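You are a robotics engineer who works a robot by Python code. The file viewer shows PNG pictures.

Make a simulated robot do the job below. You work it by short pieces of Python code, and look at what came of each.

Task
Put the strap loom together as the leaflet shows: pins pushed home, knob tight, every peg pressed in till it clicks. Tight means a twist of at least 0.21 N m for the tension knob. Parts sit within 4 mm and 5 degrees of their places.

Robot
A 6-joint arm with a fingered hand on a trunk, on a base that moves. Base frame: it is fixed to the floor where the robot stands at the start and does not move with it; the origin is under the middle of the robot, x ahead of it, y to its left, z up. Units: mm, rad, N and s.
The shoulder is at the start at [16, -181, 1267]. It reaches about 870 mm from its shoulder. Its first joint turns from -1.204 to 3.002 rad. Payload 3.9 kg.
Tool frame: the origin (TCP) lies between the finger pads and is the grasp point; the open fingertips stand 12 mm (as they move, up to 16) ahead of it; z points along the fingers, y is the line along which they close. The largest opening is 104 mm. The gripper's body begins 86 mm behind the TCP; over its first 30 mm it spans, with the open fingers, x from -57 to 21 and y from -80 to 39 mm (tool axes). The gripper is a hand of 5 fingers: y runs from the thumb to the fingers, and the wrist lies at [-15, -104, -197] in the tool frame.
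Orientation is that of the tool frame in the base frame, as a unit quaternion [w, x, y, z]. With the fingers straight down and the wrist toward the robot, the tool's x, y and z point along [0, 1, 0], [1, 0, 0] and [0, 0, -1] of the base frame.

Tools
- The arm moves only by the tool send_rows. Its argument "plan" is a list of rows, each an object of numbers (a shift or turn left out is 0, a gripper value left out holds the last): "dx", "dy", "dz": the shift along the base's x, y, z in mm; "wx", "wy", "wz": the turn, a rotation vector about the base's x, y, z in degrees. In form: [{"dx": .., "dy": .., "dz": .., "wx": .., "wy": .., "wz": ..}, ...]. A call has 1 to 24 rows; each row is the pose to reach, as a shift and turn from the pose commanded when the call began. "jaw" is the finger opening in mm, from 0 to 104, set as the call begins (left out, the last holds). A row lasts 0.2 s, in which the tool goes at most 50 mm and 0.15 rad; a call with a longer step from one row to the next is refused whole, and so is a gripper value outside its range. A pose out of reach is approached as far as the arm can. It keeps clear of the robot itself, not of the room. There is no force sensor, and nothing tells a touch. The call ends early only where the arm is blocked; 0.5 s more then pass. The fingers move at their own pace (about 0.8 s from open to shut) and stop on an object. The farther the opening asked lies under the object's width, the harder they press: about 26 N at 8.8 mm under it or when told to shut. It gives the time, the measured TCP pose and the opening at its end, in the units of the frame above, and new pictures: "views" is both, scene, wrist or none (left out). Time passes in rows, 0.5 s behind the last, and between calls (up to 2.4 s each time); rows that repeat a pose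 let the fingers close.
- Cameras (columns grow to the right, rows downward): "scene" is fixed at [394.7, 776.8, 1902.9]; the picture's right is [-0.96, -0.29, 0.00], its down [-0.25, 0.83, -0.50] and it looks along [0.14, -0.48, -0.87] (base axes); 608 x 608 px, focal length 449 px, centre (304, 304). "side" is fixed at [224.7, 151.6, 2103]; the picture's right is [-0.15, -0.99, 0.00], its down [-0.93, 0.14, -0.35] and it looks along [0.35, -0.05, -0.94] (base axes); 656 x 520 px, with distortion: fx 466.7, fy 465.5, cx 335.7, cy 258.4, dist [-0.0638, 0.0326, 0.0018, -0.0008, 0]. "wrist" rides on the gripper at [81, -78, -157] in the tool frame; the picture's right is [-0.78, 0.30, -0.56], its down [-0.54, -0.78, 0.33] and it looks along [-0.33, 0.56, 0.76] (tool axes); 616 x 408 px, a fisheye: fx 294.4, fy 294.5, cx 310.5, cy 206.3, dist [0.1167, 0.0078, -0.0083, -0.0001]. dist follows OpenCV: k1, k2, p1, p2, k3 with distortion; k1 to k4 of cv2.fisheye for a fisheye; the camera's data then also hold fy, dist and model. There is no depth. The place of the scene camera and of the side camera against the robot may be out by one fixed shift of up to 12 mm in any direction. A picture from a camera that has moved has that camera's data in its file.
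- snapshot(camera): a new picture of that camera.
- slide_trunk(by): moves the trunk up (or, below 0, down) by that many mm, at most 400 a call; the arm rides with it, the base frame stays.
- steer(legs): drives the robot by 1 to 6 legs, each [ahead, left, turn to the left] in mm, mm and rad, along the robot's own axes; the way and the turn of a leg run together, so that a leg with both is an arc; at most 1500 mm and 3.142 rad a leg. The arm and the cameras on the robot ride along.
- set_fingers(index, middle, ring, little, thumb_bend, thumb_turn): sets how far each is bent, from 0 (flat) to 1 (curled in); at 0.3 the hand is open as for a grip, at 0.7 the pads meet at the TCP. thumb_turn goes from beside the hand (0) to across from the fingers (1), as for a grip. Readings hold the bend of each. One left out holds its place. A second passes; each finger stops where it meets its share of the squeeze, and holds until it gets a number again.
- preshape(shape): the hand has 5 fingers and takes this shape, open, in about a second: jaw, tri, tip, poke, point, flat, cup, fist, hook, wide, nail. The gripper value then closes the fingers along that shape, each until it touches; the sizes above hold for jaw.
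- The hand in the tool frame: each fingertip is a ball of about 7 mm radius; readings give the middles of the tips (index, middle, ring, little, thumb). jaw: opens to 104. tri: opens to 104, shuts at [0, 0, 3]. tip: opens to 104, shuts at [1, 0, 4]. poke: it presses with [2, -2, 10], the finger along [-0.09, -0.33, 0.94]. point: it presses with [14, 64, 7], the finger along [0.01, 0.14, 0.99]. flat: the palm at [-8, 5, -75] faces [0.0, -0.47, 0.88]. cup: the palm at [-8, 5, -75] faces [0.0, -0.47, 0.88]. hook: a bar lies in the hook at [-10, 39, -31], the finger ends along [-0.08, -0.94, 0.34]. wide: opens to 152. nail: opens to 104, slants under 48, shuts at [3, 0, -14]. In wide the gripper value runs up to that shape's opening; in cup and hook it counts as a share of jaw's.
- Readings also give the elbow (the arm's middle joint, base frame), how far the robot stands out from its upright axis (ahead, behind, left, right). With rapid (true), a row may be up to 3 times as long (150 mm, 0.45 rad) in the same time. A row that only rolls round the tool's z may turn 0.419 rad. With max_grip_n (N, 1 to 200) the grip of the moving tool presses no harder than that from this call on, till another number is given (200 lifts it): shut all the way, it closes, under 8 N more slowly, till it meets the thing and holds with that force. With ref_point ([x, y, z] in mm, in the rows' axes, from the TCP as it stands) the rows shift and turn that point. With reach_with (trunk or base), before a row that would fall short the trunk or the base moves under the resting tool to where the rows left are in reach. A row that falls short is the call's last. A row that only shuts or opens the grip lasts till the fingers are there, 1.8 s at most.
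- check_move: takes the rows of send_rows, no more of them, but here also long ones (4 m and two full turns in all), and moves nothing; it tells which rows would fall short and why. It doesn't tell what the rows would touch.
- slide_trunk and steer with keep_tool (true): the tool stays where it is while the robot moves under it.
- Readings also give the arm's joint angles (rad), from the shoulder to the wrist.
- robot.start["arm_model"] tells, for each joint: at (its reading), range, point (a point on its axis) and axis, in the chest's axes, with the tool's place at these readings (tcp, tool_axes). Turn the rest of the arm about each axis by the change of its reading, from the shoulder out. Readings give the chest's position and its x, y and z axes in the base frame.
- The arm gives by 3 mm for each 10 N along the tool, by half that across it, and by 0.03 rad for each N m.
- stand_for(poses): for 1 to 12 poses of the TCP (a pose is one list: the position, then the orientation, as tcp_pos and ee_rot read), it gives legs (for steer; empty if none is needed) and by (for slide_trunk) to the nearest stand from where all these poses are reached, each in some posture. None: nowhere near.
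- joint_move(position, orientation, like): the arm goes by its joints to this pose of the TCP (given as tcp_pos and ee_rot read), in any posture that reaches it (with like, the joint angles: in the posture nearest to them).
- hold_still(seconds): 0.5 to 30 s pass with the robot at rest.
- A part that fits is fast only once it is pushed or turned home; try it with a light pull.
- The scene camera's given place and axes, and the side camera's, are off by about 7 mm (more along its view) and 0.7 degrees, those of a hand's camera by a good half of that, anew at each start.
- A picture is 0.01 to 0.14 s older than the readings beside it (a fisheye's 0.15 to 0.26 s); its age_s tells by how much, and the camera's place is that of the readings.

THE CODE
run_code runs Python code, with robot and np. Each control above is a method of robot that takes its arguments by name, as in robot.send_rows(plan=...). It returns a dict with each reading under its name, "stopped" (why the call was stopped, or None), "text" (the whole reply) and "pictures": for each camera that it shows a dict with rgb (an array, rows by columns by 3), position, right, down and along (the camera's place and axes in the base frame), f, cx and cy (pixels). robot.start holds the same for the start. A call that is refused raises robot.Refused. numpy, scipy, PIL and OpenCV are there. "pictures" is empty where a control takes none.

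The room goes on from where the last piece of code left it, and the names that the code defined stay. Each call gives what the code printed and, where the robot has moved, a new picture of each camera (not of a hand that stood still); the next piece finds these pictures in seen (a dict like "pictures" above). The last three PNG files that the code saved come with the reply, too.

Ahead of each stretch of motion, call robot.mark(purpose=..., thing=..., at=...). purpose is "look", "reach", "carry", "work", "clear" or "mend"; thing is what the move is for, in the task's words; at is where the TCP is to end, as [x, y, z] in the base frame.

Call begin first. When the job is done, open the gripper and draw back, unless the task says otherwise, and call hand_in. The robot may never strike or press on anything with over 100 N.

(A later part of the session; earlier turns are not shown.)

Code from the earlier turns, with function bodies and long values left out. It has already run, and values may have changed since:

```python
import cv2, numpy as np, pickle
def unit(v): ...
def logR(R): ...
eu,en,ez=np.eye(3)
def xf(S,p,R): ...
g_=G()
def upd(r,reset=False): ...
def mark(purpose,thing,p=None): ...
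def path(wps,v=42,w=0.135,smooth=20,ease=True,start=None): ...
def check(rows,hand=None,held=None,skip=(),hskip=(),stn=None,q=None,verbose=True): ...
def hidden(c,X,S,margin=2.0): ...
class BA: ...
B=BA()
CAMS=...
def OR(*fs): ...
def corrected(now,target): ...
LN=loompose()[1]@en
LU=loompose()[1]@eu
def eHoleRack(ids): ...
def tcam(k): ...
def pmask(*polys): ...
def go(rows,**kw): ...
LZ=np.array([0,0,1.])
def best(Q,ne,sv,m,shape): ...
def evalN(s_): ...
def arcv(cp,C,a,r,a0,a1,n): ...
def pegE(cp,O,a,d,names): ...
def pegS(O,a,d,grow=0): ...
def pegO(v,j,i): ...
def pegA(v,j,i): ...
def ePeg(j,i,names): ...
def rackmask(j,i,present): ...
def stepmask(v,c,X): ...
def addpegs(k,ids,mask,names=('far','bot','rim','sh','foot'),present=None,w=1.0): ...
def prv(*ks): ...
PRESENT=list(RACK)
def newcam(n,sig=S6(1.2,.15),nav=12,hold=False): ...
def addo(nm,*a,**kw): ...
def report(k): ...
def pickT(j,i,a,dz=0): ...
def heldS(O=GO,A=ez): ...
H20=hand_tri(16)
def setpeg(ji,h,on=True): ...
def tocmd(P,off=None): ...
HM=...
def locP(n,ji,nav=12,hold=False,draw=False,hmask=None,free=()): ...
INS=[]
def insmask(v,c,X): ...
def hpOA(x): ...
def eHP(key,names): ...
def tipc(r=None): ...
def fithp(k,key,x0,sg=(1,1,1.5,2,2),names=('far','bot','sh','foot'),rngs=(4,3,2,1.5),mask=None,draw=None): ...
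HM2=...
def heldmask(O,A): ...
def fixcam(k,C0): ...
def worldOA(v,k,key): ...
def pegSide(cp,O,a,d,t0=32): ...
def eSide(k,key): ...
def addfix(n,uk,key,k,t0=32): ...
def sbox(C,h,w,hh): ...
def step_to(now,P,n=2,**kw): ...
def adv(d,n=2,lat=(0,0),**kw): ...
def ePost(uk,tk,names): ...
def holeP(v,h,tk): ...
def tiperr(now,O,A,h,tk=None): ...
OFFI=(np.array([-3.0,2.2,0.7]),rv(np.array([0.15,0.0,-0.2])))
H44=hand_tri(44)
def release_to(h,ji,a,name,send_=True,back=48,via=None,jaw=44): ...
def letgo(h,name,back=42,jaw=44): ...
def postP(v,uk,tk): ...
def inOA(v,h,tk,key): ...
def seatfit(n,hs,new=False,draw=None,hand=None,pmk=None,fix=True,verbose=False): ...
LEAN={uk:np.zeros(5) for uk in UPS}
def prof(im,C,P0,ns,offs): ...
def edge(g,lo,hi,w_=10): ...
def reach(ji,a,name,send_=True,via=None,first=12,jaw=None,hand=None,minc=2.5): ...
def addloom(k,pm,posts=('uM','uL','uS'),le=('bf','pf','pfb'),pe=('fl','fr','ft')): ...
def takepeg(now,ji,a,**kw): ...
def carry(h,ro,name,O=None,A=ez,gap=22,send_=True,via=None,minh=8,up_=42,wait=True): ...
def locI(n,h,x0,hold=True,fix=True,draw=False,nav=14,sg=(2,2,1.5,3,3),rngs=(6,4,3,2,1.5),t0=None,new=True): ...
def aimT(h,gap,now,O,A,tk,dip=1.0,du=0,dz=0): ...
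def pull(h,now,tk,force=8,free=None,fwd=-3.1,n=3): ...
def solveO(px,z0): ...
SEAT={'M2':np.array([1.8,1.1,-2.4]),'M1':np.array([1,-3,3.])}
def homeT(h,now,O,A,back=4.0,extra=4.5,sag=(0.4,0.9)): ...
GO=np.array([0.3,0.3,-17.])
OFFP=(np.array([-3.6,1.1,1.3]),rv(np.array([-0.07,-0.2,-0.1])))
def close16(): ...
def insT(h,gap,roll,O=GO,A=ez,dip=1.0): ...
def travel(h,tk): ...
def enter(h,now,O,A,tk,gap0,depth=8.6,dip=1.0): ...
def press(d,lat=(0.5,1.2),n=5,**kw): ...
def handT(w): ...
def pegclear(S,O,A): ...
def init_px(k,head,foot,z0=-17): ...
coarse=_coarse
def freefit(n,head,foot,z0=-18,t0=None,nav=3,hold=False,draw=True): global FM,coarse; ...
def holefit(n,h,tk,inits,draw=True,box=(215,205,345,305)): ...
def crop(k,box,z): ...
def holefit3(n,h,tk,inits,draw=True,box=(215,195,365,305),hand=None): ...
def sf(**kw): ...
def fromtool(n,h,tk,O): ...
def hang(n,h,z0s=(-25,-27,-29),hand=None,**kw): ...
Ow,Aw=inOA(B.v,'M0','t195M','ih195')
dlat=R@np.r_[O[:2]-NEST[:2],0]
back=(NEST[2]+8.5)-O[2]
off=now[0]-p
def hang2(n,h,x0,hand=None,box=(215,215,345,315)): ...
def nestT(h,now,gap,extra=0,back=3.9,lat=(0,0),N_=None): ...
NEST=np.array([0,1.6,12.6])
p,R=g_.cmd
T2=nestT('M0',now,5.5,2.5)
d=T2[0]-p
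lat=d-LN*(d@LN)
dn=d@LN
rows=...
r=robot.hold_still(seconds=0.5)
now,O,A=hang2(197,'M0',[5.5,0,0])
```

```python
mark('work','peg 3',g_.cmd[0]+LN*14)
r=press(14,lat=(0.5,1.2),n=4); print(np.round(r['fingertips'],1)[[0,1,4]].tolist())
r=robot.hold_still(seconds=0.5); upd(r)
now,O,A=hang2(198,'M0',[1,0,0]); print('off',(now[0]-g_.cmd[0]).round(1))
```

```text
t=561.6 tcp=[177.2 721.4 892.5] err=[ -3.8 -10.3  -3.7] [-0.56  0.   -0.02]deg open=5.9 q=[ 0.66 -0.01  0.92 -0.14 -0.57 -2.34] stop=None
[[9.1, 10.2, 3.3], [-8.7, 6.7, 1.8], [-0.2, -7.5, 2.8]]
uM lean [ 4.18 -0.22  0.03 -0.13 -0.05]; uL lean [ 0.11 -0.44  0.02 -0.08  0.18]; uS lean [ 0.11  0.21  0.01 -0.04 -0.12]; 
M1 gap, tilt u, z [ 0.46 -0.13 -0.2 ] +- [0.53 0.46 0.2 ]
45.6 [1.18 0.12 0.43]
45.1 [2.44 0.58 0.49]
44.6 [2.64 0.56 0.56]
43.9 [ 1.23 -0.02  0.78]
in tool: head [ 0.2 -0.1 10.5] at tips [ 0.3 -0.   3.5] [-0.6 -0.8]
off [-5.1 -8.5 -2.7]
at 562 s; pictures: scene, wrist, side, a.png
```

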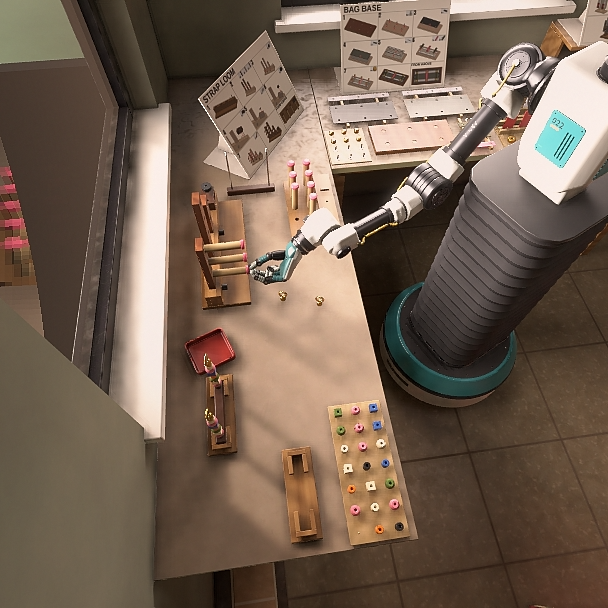

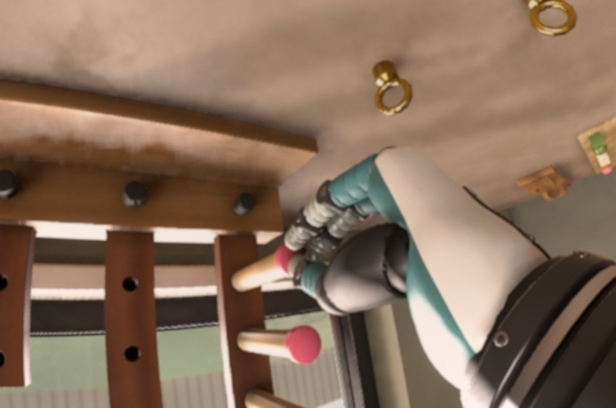

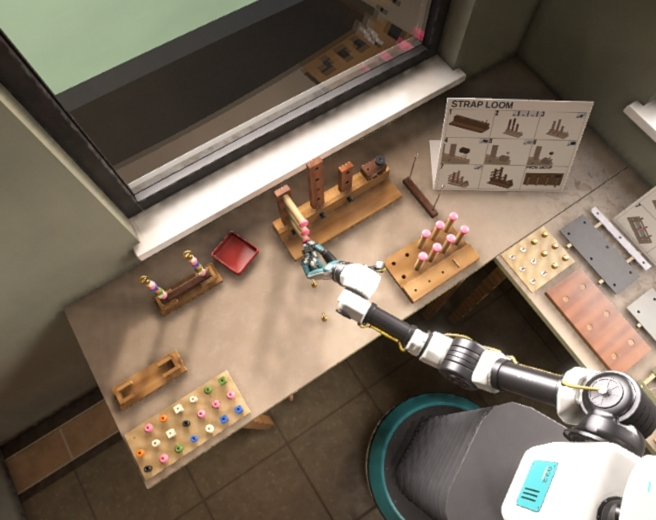

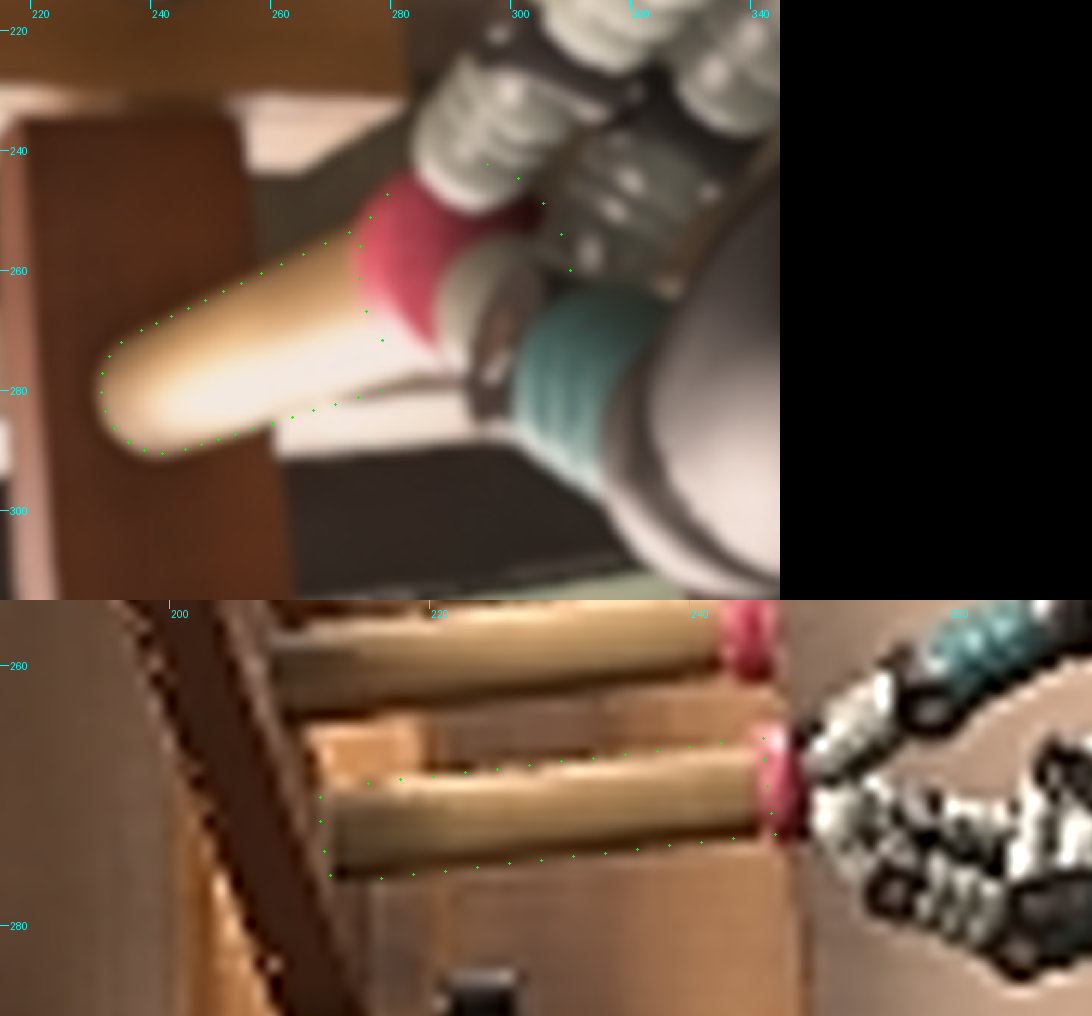

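```python
p,R=g_.cmd; setpeg((9,9),'M0'); INS.append('M0'); SEAT['M0']=np.zeros(3)
mark('clear','peg 3',p-LN*36); r=go([(p-LN*14,R),(p-LN*36,R)])
LEAN['uM'][0]=-3
now=seatfit(199,['M2','M1','M0'],new=True,hand=H20,pmk=pmask(HM2),draw=(200,230,380,408))
print(PRESENT,INS)
```

```text
t=563.1 tcp=[178.9 696.5 894.7] err=[-2.4  0.8 -1.5] [-0.02  0.11  0.07]deg open=2.7 q=[ 0.55 -0.04  1.11 -0.17 -0.64 -2.34] stop=None
uM lean [-3.07 -0.09 -0.01 -0.2  -0.03]; uL lean [ 0.17 -0.33  0.04 -0.1   0.1 ]; uS lean [ 0.29  0.11  0.01 -0.07 -0.1 ]; 
M2 gap, tilt u, z [ 0.95  0.43 -0.58] +- [0.6  0.5  0.23]
M1 gap, tilt u, z [ 0.46 -0.27  0.  ] +- [0.57 0.47 0.2 ]
M0 gap, tilt u, z [ 0.11 -0.27 -0.59] +- [0.6  0.48 0.23]
[(0, 1), (1, 2), (0, 2), (1, 3), (0, 3), (1, 4), (0, 4)] ['M2', 'M1', 'M0']
at 563 s; pictures: scene, wrist, side, a.png
```

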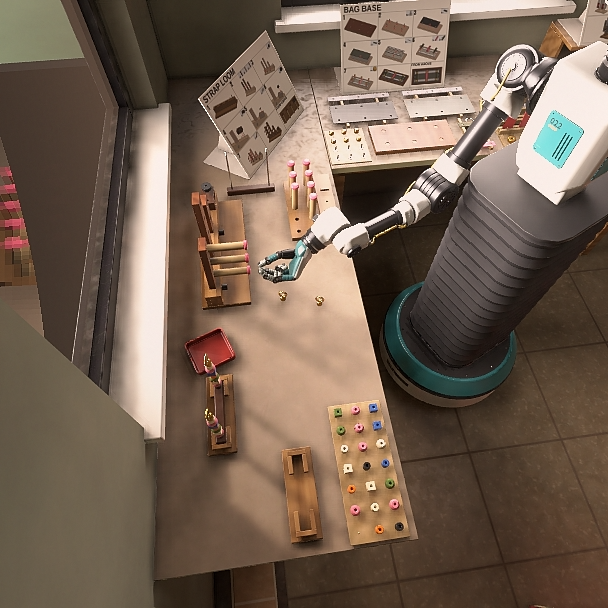

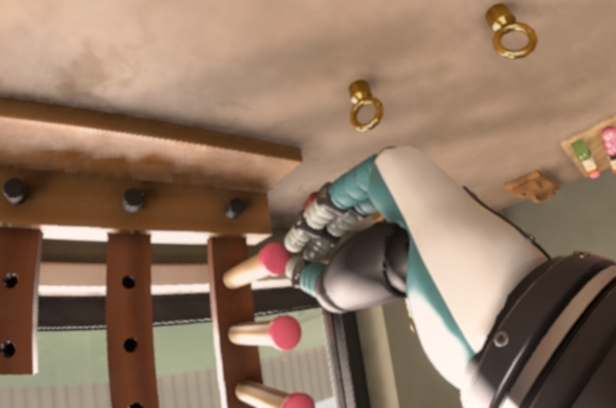

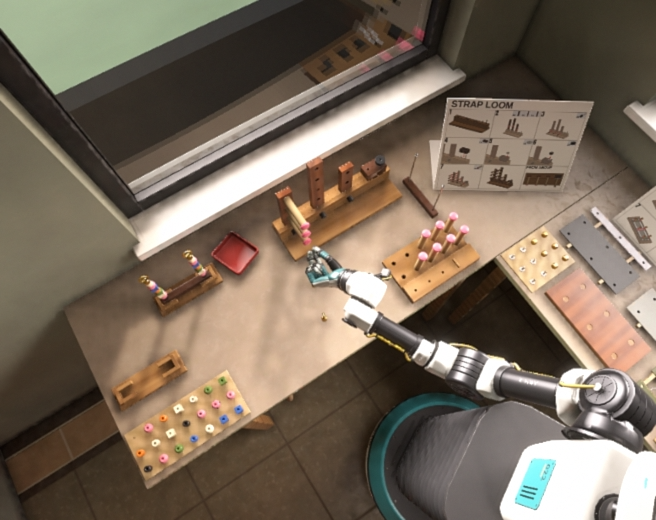

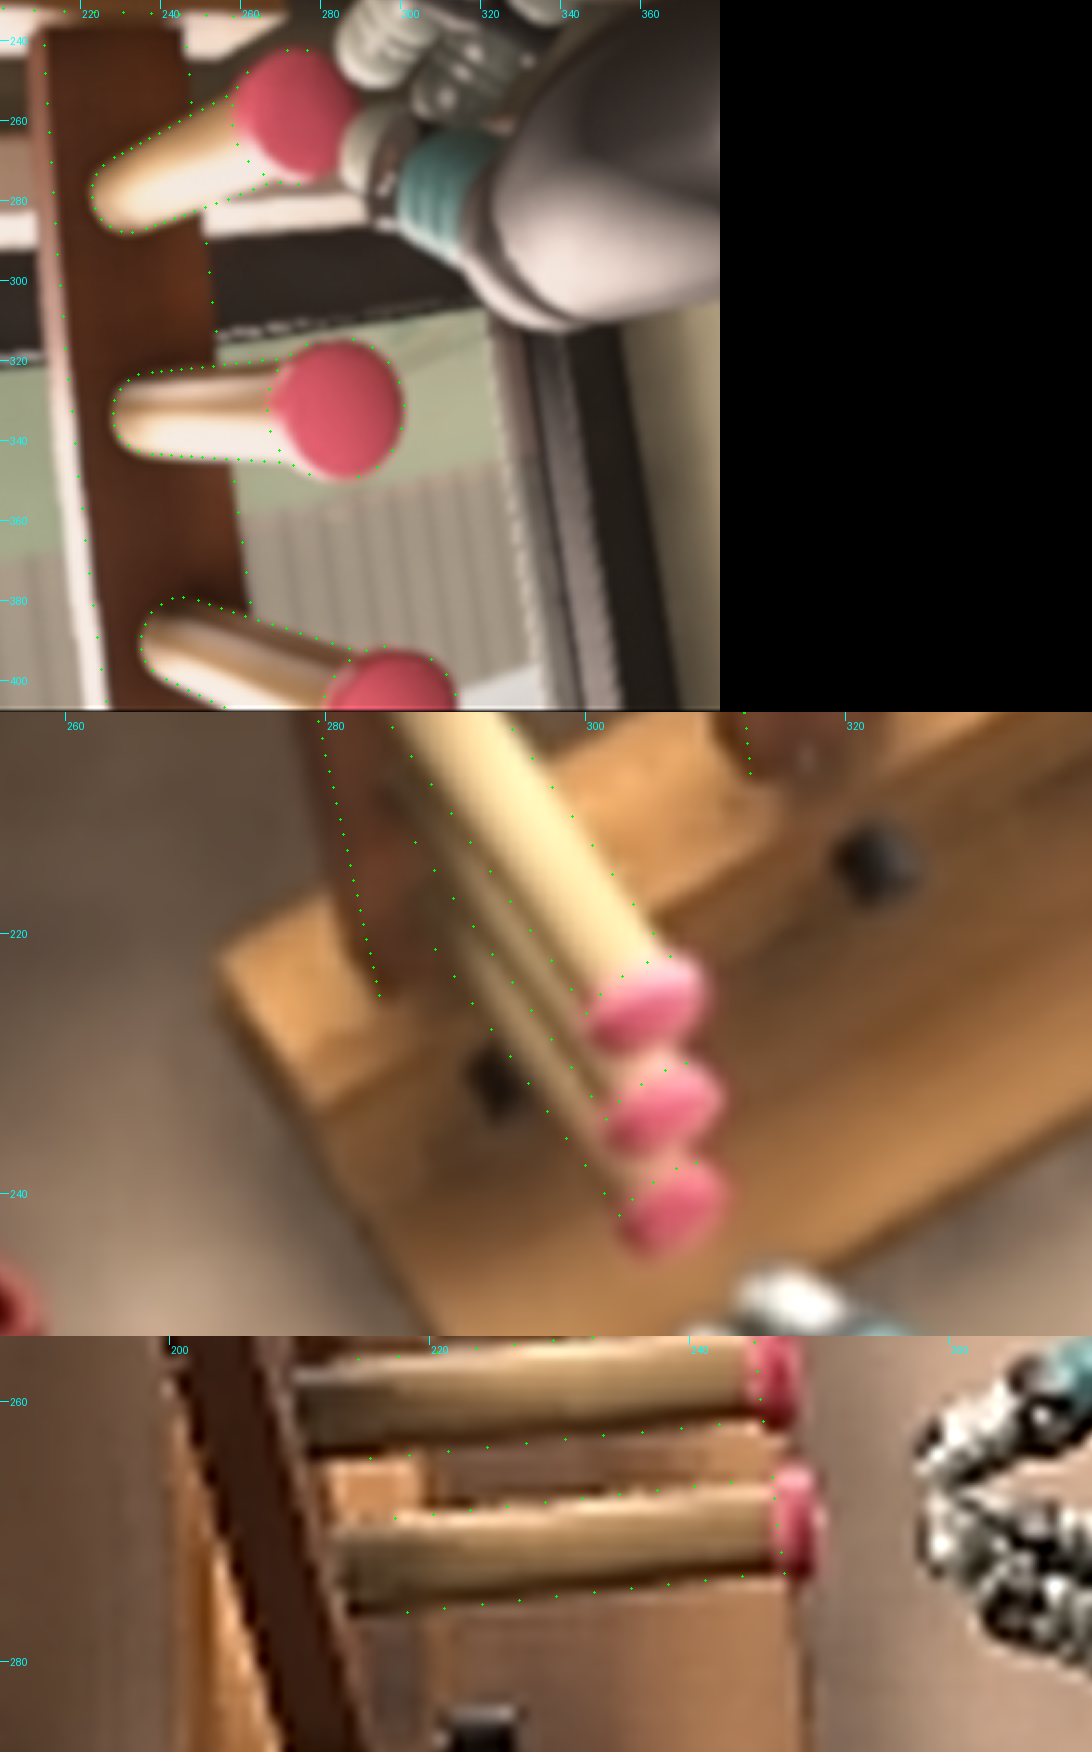

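```python
ji=(0,1)
for a in (130,140,150):
    rows=reach(ji,a,'peg 4',send_=False,first=6)
print(OFFP[0],OFFI[0] if isinstance(OFFI,tuple) else OFFI, GO)
print({k:pegO(B.v,*k).round(1).tolist() for k in PRESENT})
```

```text
rows=20 ikerr=0.0 marg=0.20 sv=-97..-39 dq=0.19 arm=(140.3, 'pgh03', 19) hand=(10.1, 'pgh12', 84, 19) held=(1000000000.0,) qend=[-0.06  0.91  1.86  0.93 -1.02 -0.02]
end [[-1.0, 1.0, 57.0], [-0.0, 0.0, 19.0], [0.0, 0.0, 6.0]]
rows=19 ikerr=0.0 marg=0.20 sv=-98..-41 dq=0.17 arm=(135.0, 'pgh03', 18) hand=(11.4, 'pgh02', 30, 18) held=(1000000000.0,) qend=[-0.02  0.94  1.8   1.1  -1.04 -0.27]
end [[-1.0, 1.0, 58.0], [-0.0, 0.0, 19.0], [0.0, 0.0, 6.0]]
rows=18 ikerr=0.0 marg=0.21 sv=-98..-45 dq=0.18 arm=(131.1, 'pgh03', 17) hand=(5.8, 'pgh02', 30, 17) held=(1000000000.0,) qend=[ 0.05  0.94  1.74  1.25 -1.11 -0.51]
end [[-1.0, 1.0, 59.0], [-0.0, 0.0, 20.0], [0.0, 0.0, 6.0]]
[-3.6  1.1  1.3] [-3.   2.2  0.7] [  0.3   0.3 -17. ]
{(0, 1): [422.7, 522.2, 896.0], (1, 2): [472.3, 572.7, 896.0], (0, 2): [472.7, 522.7, 896.0], (1, 3): [522.3, 573.2, 896.0], (0, 3): [522.7, 523.2, 896.0], (1, 4): [572.2, 573.6, 896.0], (0, 4): [572.7, 523.6, 896.0]}
at 563 s; pictures: none, as the robot has not moved
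```

```python
A0=138
rows=reach(ji,A0,'peg 4',first=6,jaw=44)
c,now,names=locP(200,ji,hold=True,draw=True)
print('off',(now[0]-g_.cmd[0]).round(2),np.round(g_.r['fingertips'],1)[[0,1,4]].tolist())
```

```text
rows=19 ikerr=0.0 marg=0.20 sv=-98..-40 dq=0.18 arm=(136.0, 'pgh03', 18) hand=(12.6, 'pgh02', 30, 18) held=(1000000000.0,) qend=[-0.03  0.93  1.82  1.07 -1.03 -0.22]
end [[-1.0, 1.0, 59.0], [-0.0, 0.0, 20.0], [0.0, 0.0, 6.0]]
t=567.3 tcp=[427.  521.6 878.5] err=[0.2 0.5 0.8] [-0.01 -0.1   0.26]deg open=43.2 q=[-0.04  0.95  1.83  1.07 -1.02 -0.21] stop=None
Traceback (most recent call last):
  File "code403", line 3, in <module>
    c,now,names=locP(200,ji,hold=True,draw=True)
                ~~~~^^^^^^^^^^^^^^^^^^^^^^^^^^^^
  File "code321", line 6, in locP
    B.solve(['d'+k]+list(free),only=names,rngs=(4,3,2,1.5)); c,now=report(k); O=now[1].T@(pegO(B.v,*ji)-now[0]); A=now[1].T@-ez
    ~~~~~~~^^^^^^^^^^^^^^^^^^^^^^^^^^^^^^^^^^^^^^^^^^^^^^^^
IndexError: boolean index did not match indexed array along axis 0; size of axis is 42 but size of corresponding boolean axis is 51
at 568 s; pictures: scene, wrist, side
```

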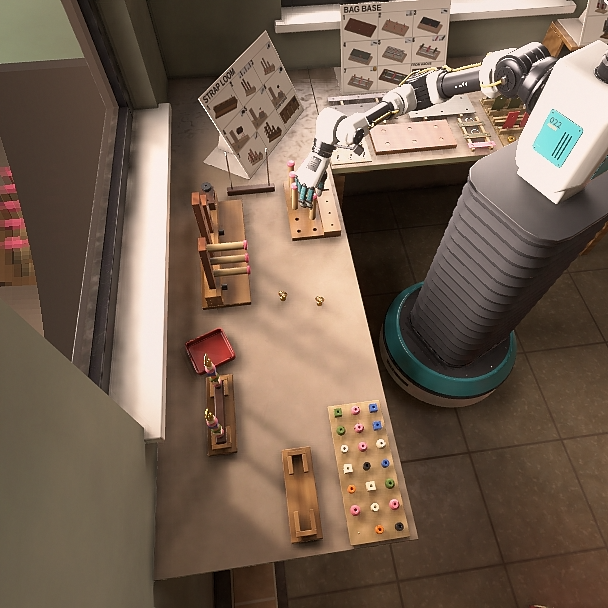

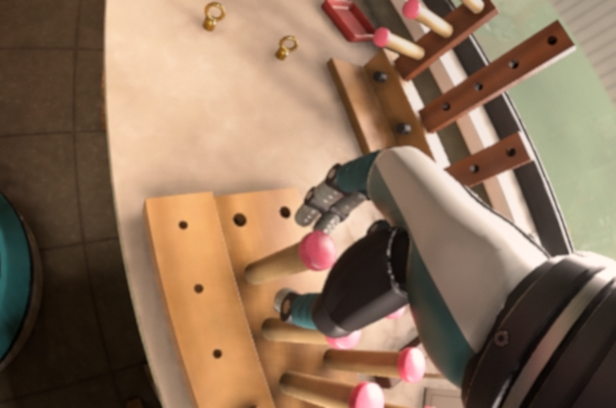

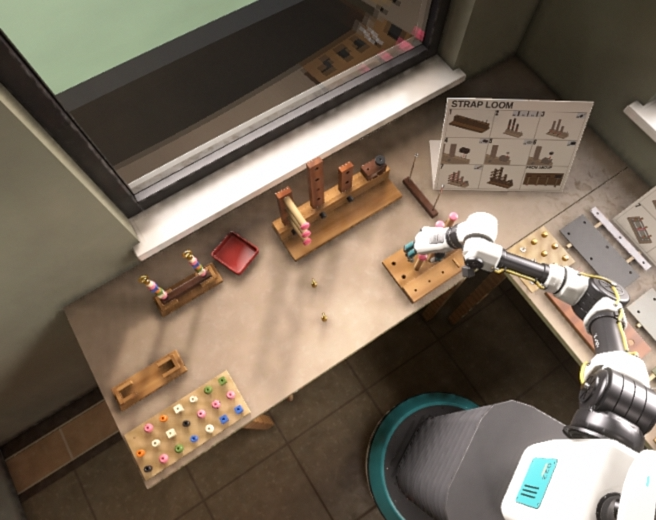

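```python
def locP(n,ji,nav=12,hold=False,draw=False,hmask=None,free=(),new=True):
    k=newcam(n,nav=nav,hold=hold) if new else 'w%d'%n; pm=pmask(hmask or HM)
    cp=CAMS[k](B.v)['position']; names=[]
    for q in PRESENT:
        v=unit(pegO(B.v,*q)-cp); s=np.hypot(v[0],v[1]); nm=('SH','FOOT','bot')+(('FAR',) if s<0.78 else ())
        names+=addpegs(k,[q],pm,names=nm,present=PRESENT)
    names+=addloom(k,OR(pm,insmask))+[addo(k+'O',CAMS[k],eHoleRack([0,1,2]),OR(pm,rackmask(9,9,PRESENT)))]
    B.solve(['d'+k]+list(free),only=names,rngs=(4,3,2,1.5)); c,now=report(k); O=now[1].T@(pegO(B.v,*ji)-now[0]); A=now[1].T@-ez
    print('peg in tool',O.round(2),np.degrees(A[:2]).round(2),'off',(now[0]-g_.cmd[0]).round(2))
    if draw: B.draw(names,(120,0,600,408),2.4,'a.png')
    return c,now,names
c,now,names=locP(200,ji,draw=True,new=False)
print(np.round(g_.r['fingertips'],1)[[0,1,4]].tolist())
x0=coarse('w200',-17); B.par('h200',x0,(3,3,1,4,4)); addo('w200H',tcam('w200'),eHP('h200',('far','bot','sh','foot')),pmask(HM)); B.solve(['h200'],only=['w200H'],rngs=(2.5,2,1.5),verbose=False); print('hand camera alone',B.v['h200'].round(2))
```

```text
w200p01:41/0.12 w200p12:2/0.44 w200p02:29/0.13 w200p13:38/0.42 w200p03:29/0.38 w200p14:1/1.11 w200L:62/0.10 w200m:33/0.06 w200y:0/-1.00 w200l:65/0.08 w200x:64/0.18 w200s:26/0.09 w200z:29/0.19 w200O:36/0.19
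w200 [423.4 520.8 879.2] -cmd [-3.4  -0.38  1.52] [ 0.03 -0.16  0.16] sd [0.07 0.08 0.16]
peg in tool [ -0.69   1.46 -16.78] [ 0.05 -0.09] off [-3.4  -0.38  1.52]
[[8.4, 28.8, 4.0], [-8.7, 28.5, 4.1], [0.1, -30.1, 2.8]]
hand camera alone [ -0.5    1.66 -17.08  -5.53  -0.37]
at 568 s; pictures: a.png
```

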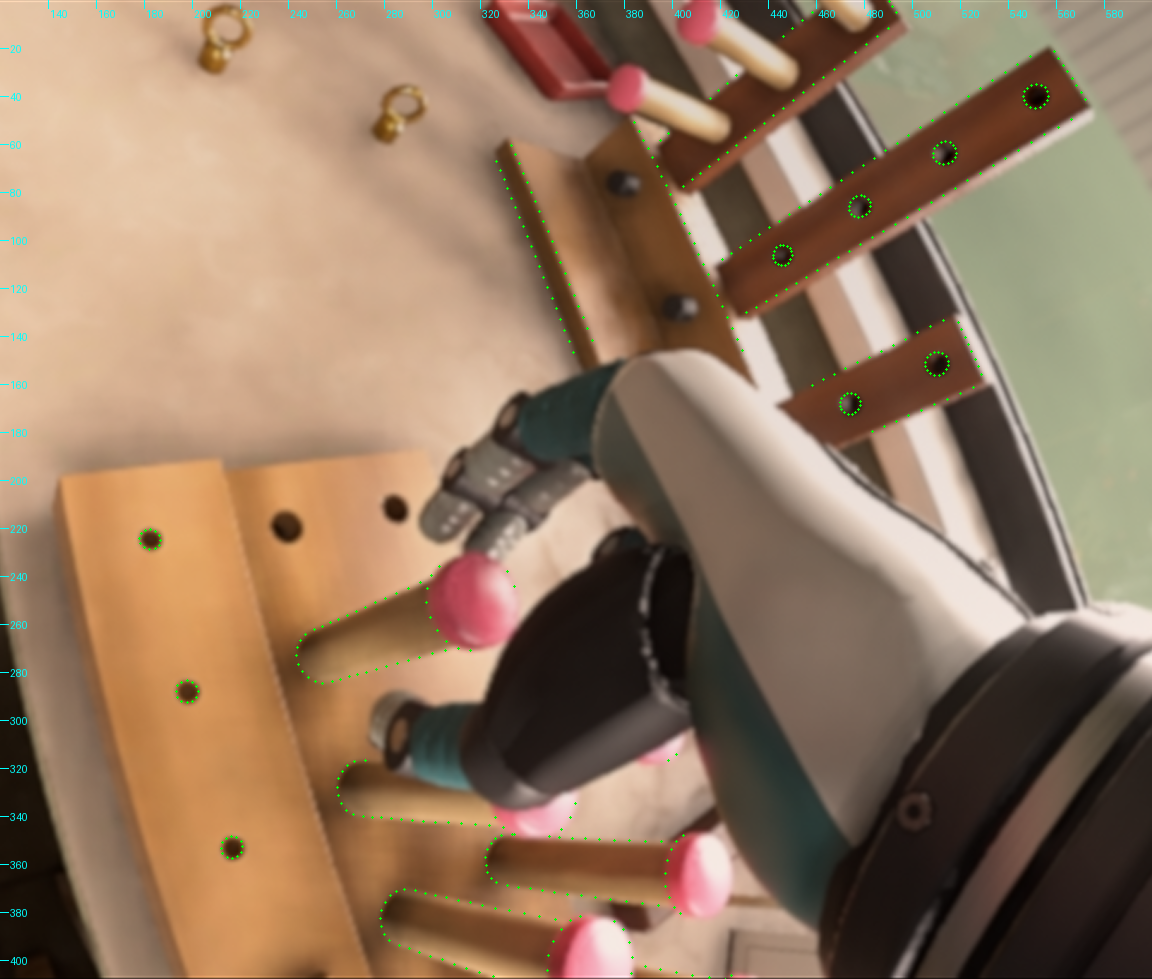

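```python
def tips(): 
    t=np.array(g_.r['fingertips'])[[0,1,4]]; print('tips',t.round(1).tolist(),'diff %.1f'%(t[0,1]-t[1,1]),'open',g_.r['opening']); return t[0,1]-t[1,1]
def take(now,ji,F=7):
    T=corrected(now,(pegO(B.v,*ji)-now[1]@GO,now[1])); print('shift',(T[0]-g_.cmd[0]).round(1))
    if np.linalg.norm((T[0]-g_.cmd[0])[:2])<0.7: r=go([g_.cmd],jaw=0,max_grip_n=F)
    else: r=go([T,T],jaw=0,max_grip_n=F)
    return tips()
take(now,ji)
```

```text
shift [-0.2  1.5 -0.2]
t=568.7 tcp=[426.9 523.7 876.7] err=[ 0.4  1.  -0.8] [ 0.06 -0.01  0.49]deg open=23.6 q=[-0.03  0.93  1.82  1.07 -1.03 -0.22] stop=None
tips [[7.6, 17.8, 3.6], [-8.5, 18.2, 4.2], [0.3, -20.2, 3.0]] diff -0.4 open 23.6
at 569 s; pictures: scene, wrist, side
```

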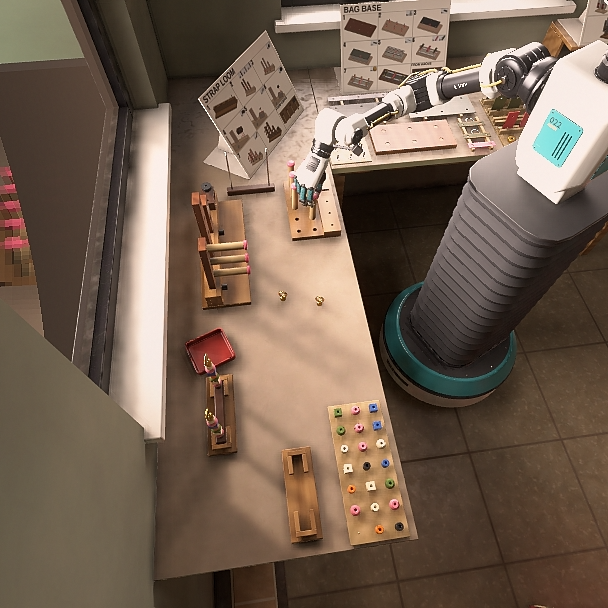

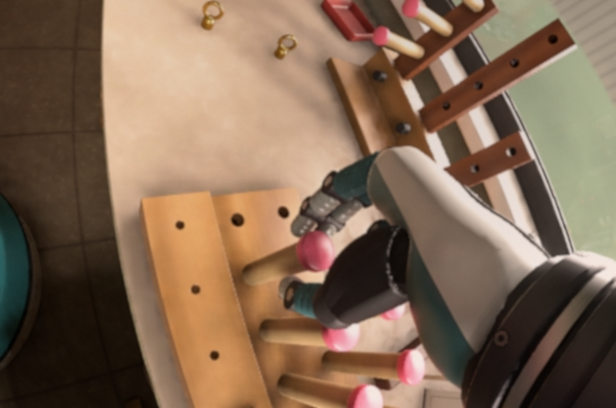

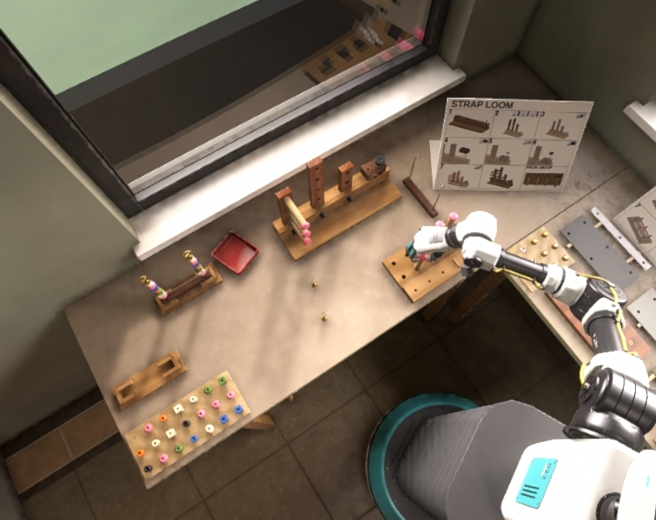

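```python
r=robot.hold_still(seconds=0.5); upd(r); print(r['time']); tips()
_go=go
def carry2(h,ro,name,F=16,**kw):
    global go
    def g2(rows,**k): k.pop('jaw',None); return _go(rows,max_grip_n=F,**k)
    go=g2
    try: return carry(h,ro,name,**kw)
    finally: go=_go
PRESENT.remove(ji); h='L3'
rows=carry(h,135,'peg 4',up_=46,wait=False,gap=21,send_=False)
print(len(rows),[(p-g_.cmd[0]).round(0).tolist() for p,_ in rows[:5]])
```

```text
569.4
tips [[9.7, 12.2, 4.3], [-8.0, 11.8, 4.5], [-0.3, -17.4, 2.7]] diff 0.4 open 13.5
rows 19 marg 0.58 sv -50 arm (139.2, 'pgh03', 0) hand (23.1, 'pgh02', 91, 0) held (12.5, 'upL', 50)
19 [[0.0, 0.0, 5.0], [0.0, 0.0, 20.0], [-8.0, 8.0, 52.0], [-17.0, 19.0, 62.0], [-27.0, 29.0, 71.0]]
at 569 s; pictures: scene, wrist, side
```

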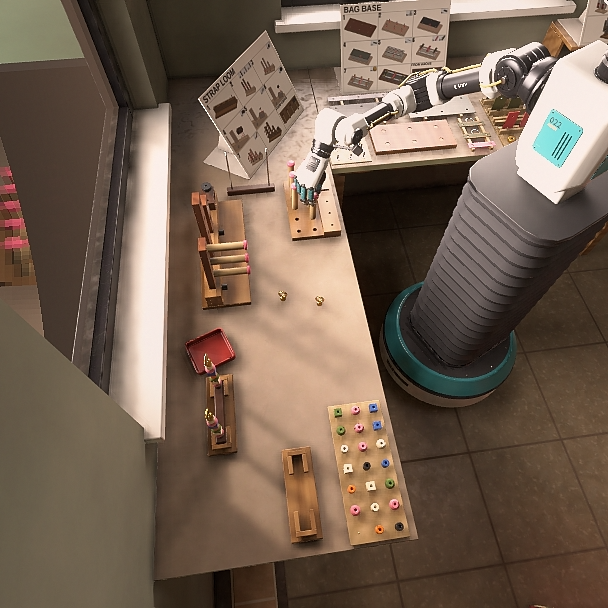

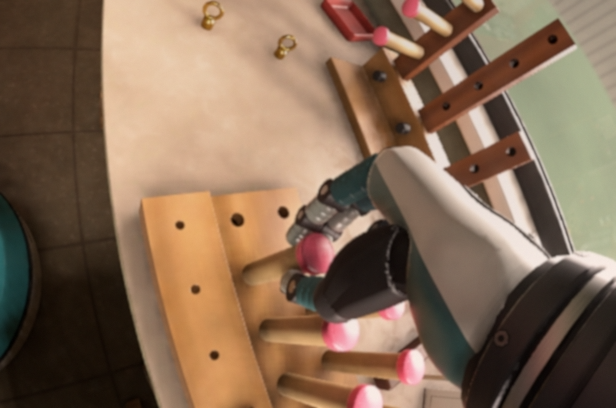

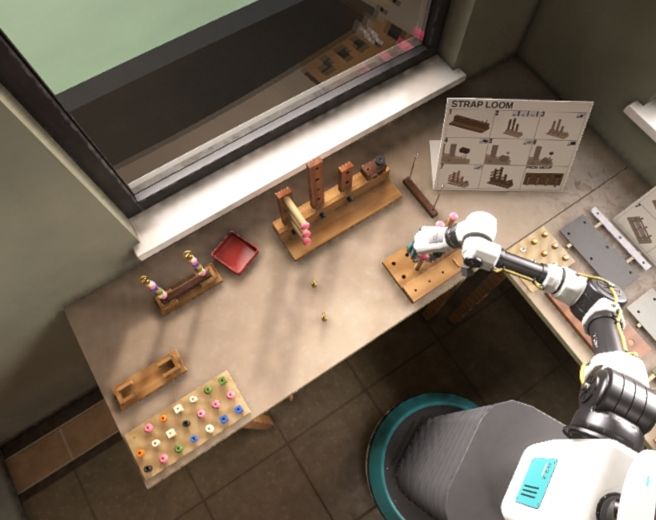

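```python
carry2(h,135,'peg 4',F=14,up_=46,wait=False,gap=21)
now,O,A,e=locI(201,h,np.r_[0,0,-17.5,0,0],draw=True); tips()
```

```text
rows 19 marg 0.58 sv -50 arm (139.2, 'pgh03', 0) hand (23.1, 'pgh02', 91, 0) held (12.5, 'upL', 50)
t=573.7 tcp=[ 276.8  730.2 1057.9] err=[-2.7  2.3  0.1] [ 0.13 -0.18 -0.18]deg open=11.1 q=[ 0.59  0.29  1.54  0.34 -1.   -2.3 ] stop=None
[[8.0, 12.0, 3.7], [-8.7, 11.5, 3.2], [0.0, -15.5, 3.5]]
hand camera alone: tenon - hole u 0.51 z -0.64  shoulder gap 20.82  axis deg (u,z) [ 0.11 -0.35]
w201T:62/0.06 w201U:48/0.16 w201H:33/0.20 s201H:33/0.34 c201H:29/0.17
in hand [  1.15  -0.41 -18.06  -0.4   -0.45] lean [ 0.18 -0.05 -0.01 -0.2  -0.07] off [-3.74  3.41 -0.44] tips [[8.0, 12.0], [-8.7, 11.5], [0.0, -15.5]]
tenon - hole u 0.59 z -0.71  shoulder gap 21.04  axis deg (u,z) [ 0.03 -0.45]
tips [[8.0, 12.0, 3.7], [-8.7, 11.5, 3.2], [0.0, -15.5, 3.5]] diff 0.5 open 11.1
at 574 s; pictures: scene, wrist, side, a.png
```

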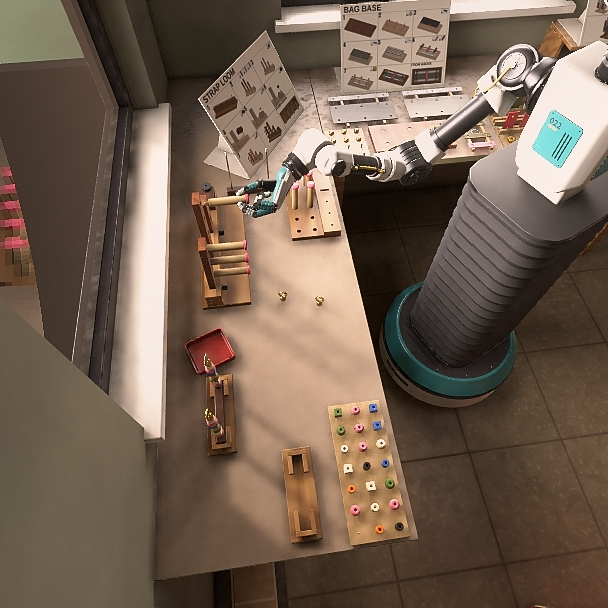

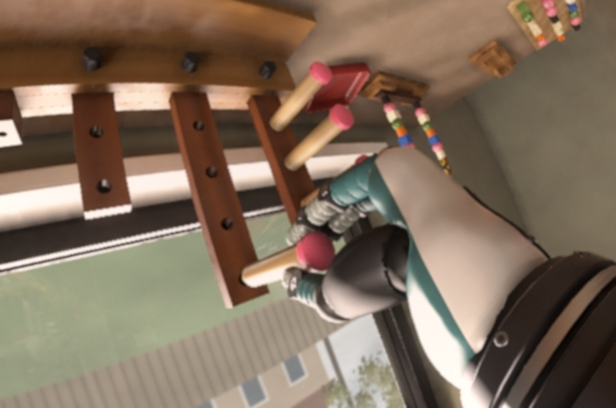

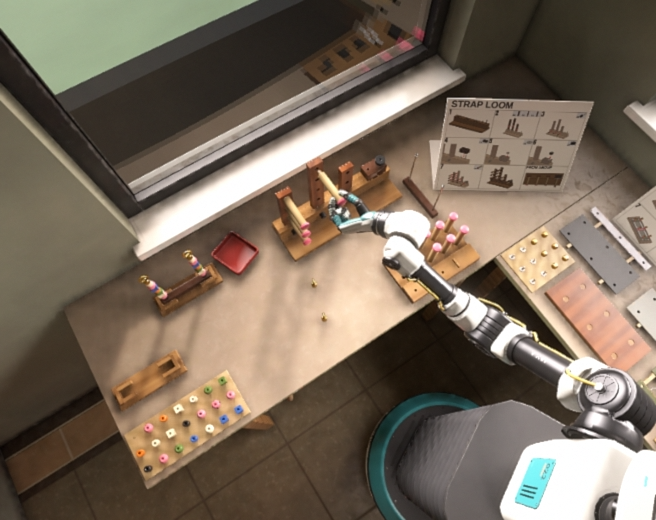

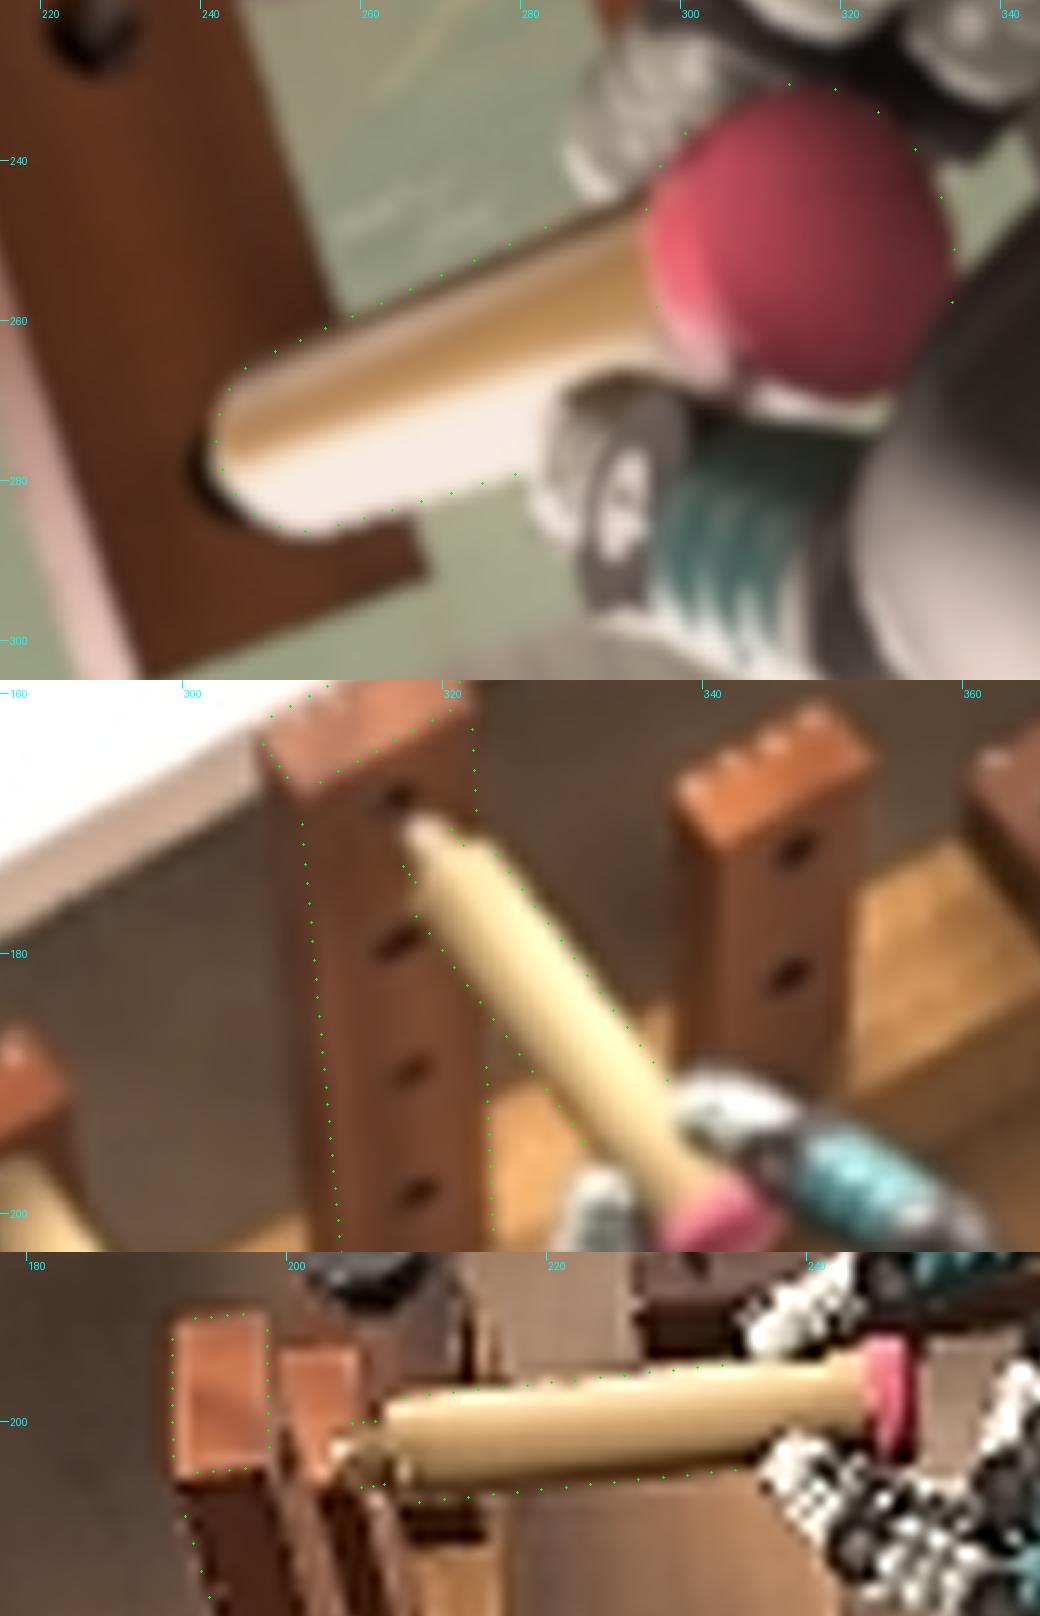

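```python
def enter2(h,now,O,A,tk,gap0,depth=8.6,dip=1.0,**kw):
    dip=0 if h=='B' else dip; d1=depth-travel(h,tk); g0=max(13.5,gap0-6); gs=[g0]+list(np.linspace(g0,d1,max(3,int(np.ceil((g0-d1)/4.5))+1))[1:])
    rows=[corrected(now,aimT(h,g,now,O,A,tk,dip)) for g in gs]
    if np.linalg.norm(logR(rows[0][1]@g_.cmd[1].T))>0.035: rows=path([rows[0]],v=50,w=0.035,smooth=0,ease=False)+rows[1:]
    print('move',((rows[-1][0]-g_.cmd[0])@np.array([LU,LN,LZ]).T).round(1),np.degrees(logR(rows[0][1]@g_.cmd[1].T)).round(1),np.round(gs,1)); return go(rows,**kw)
mark('work','peg 4',g_.cmd[0]+LN*32)
enter2(h,now,O,A,'t201',e[1],max_grip_n=200)
now,O,A,e=locI(202,h,B.v['h201'],t0=(3.5,0,0),draw=True); tips()
```

```text
move [-0.5 16.8  1.5] [-0.5 -0.   0. ] [15.  11.4  7.8  4.2]
t=575.5 tcp=[ 277.2  744.8 1058.2] err=[-1.6  0.1 -1.1] [-0.08 -0.11 -0.24]deg open=9.4 q=[ 0.65  0.29  1.46  0.36 -0.99 -2.32] stop=None
hand camera alone: tenon - hole u 8.09 z 0.55  shoulder gap 12.39  axis deg (u,z) [5.21 3.74]
w202T:62/0.05 w202U:48/0.11 w202H:36/0.35 s202H:31/0.82 c202H:31/0.05
in hand [  4.73   5.2  -19.36   0.42  -6.64] lean [ 3.92 -0.15  0.05 -0.01  0.11] off [-3.41  1.02 -0.28] tips [[11.5, 14.8], [-9.4, 3.1], [3.6, -11.4]]
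tenon - hole u 8.44 z 0.54  shoulder gap 13.04  axis deg (u,z) [5.13 3.8 ]
tips [[11.5, 14.8, 5.0], [-9.4, 3.1, 1.4], [3.6, -11.4, 2.0]] diff 11.7 open 7.7
at 576 s; pictures: scene, wrist, side, a.png
```

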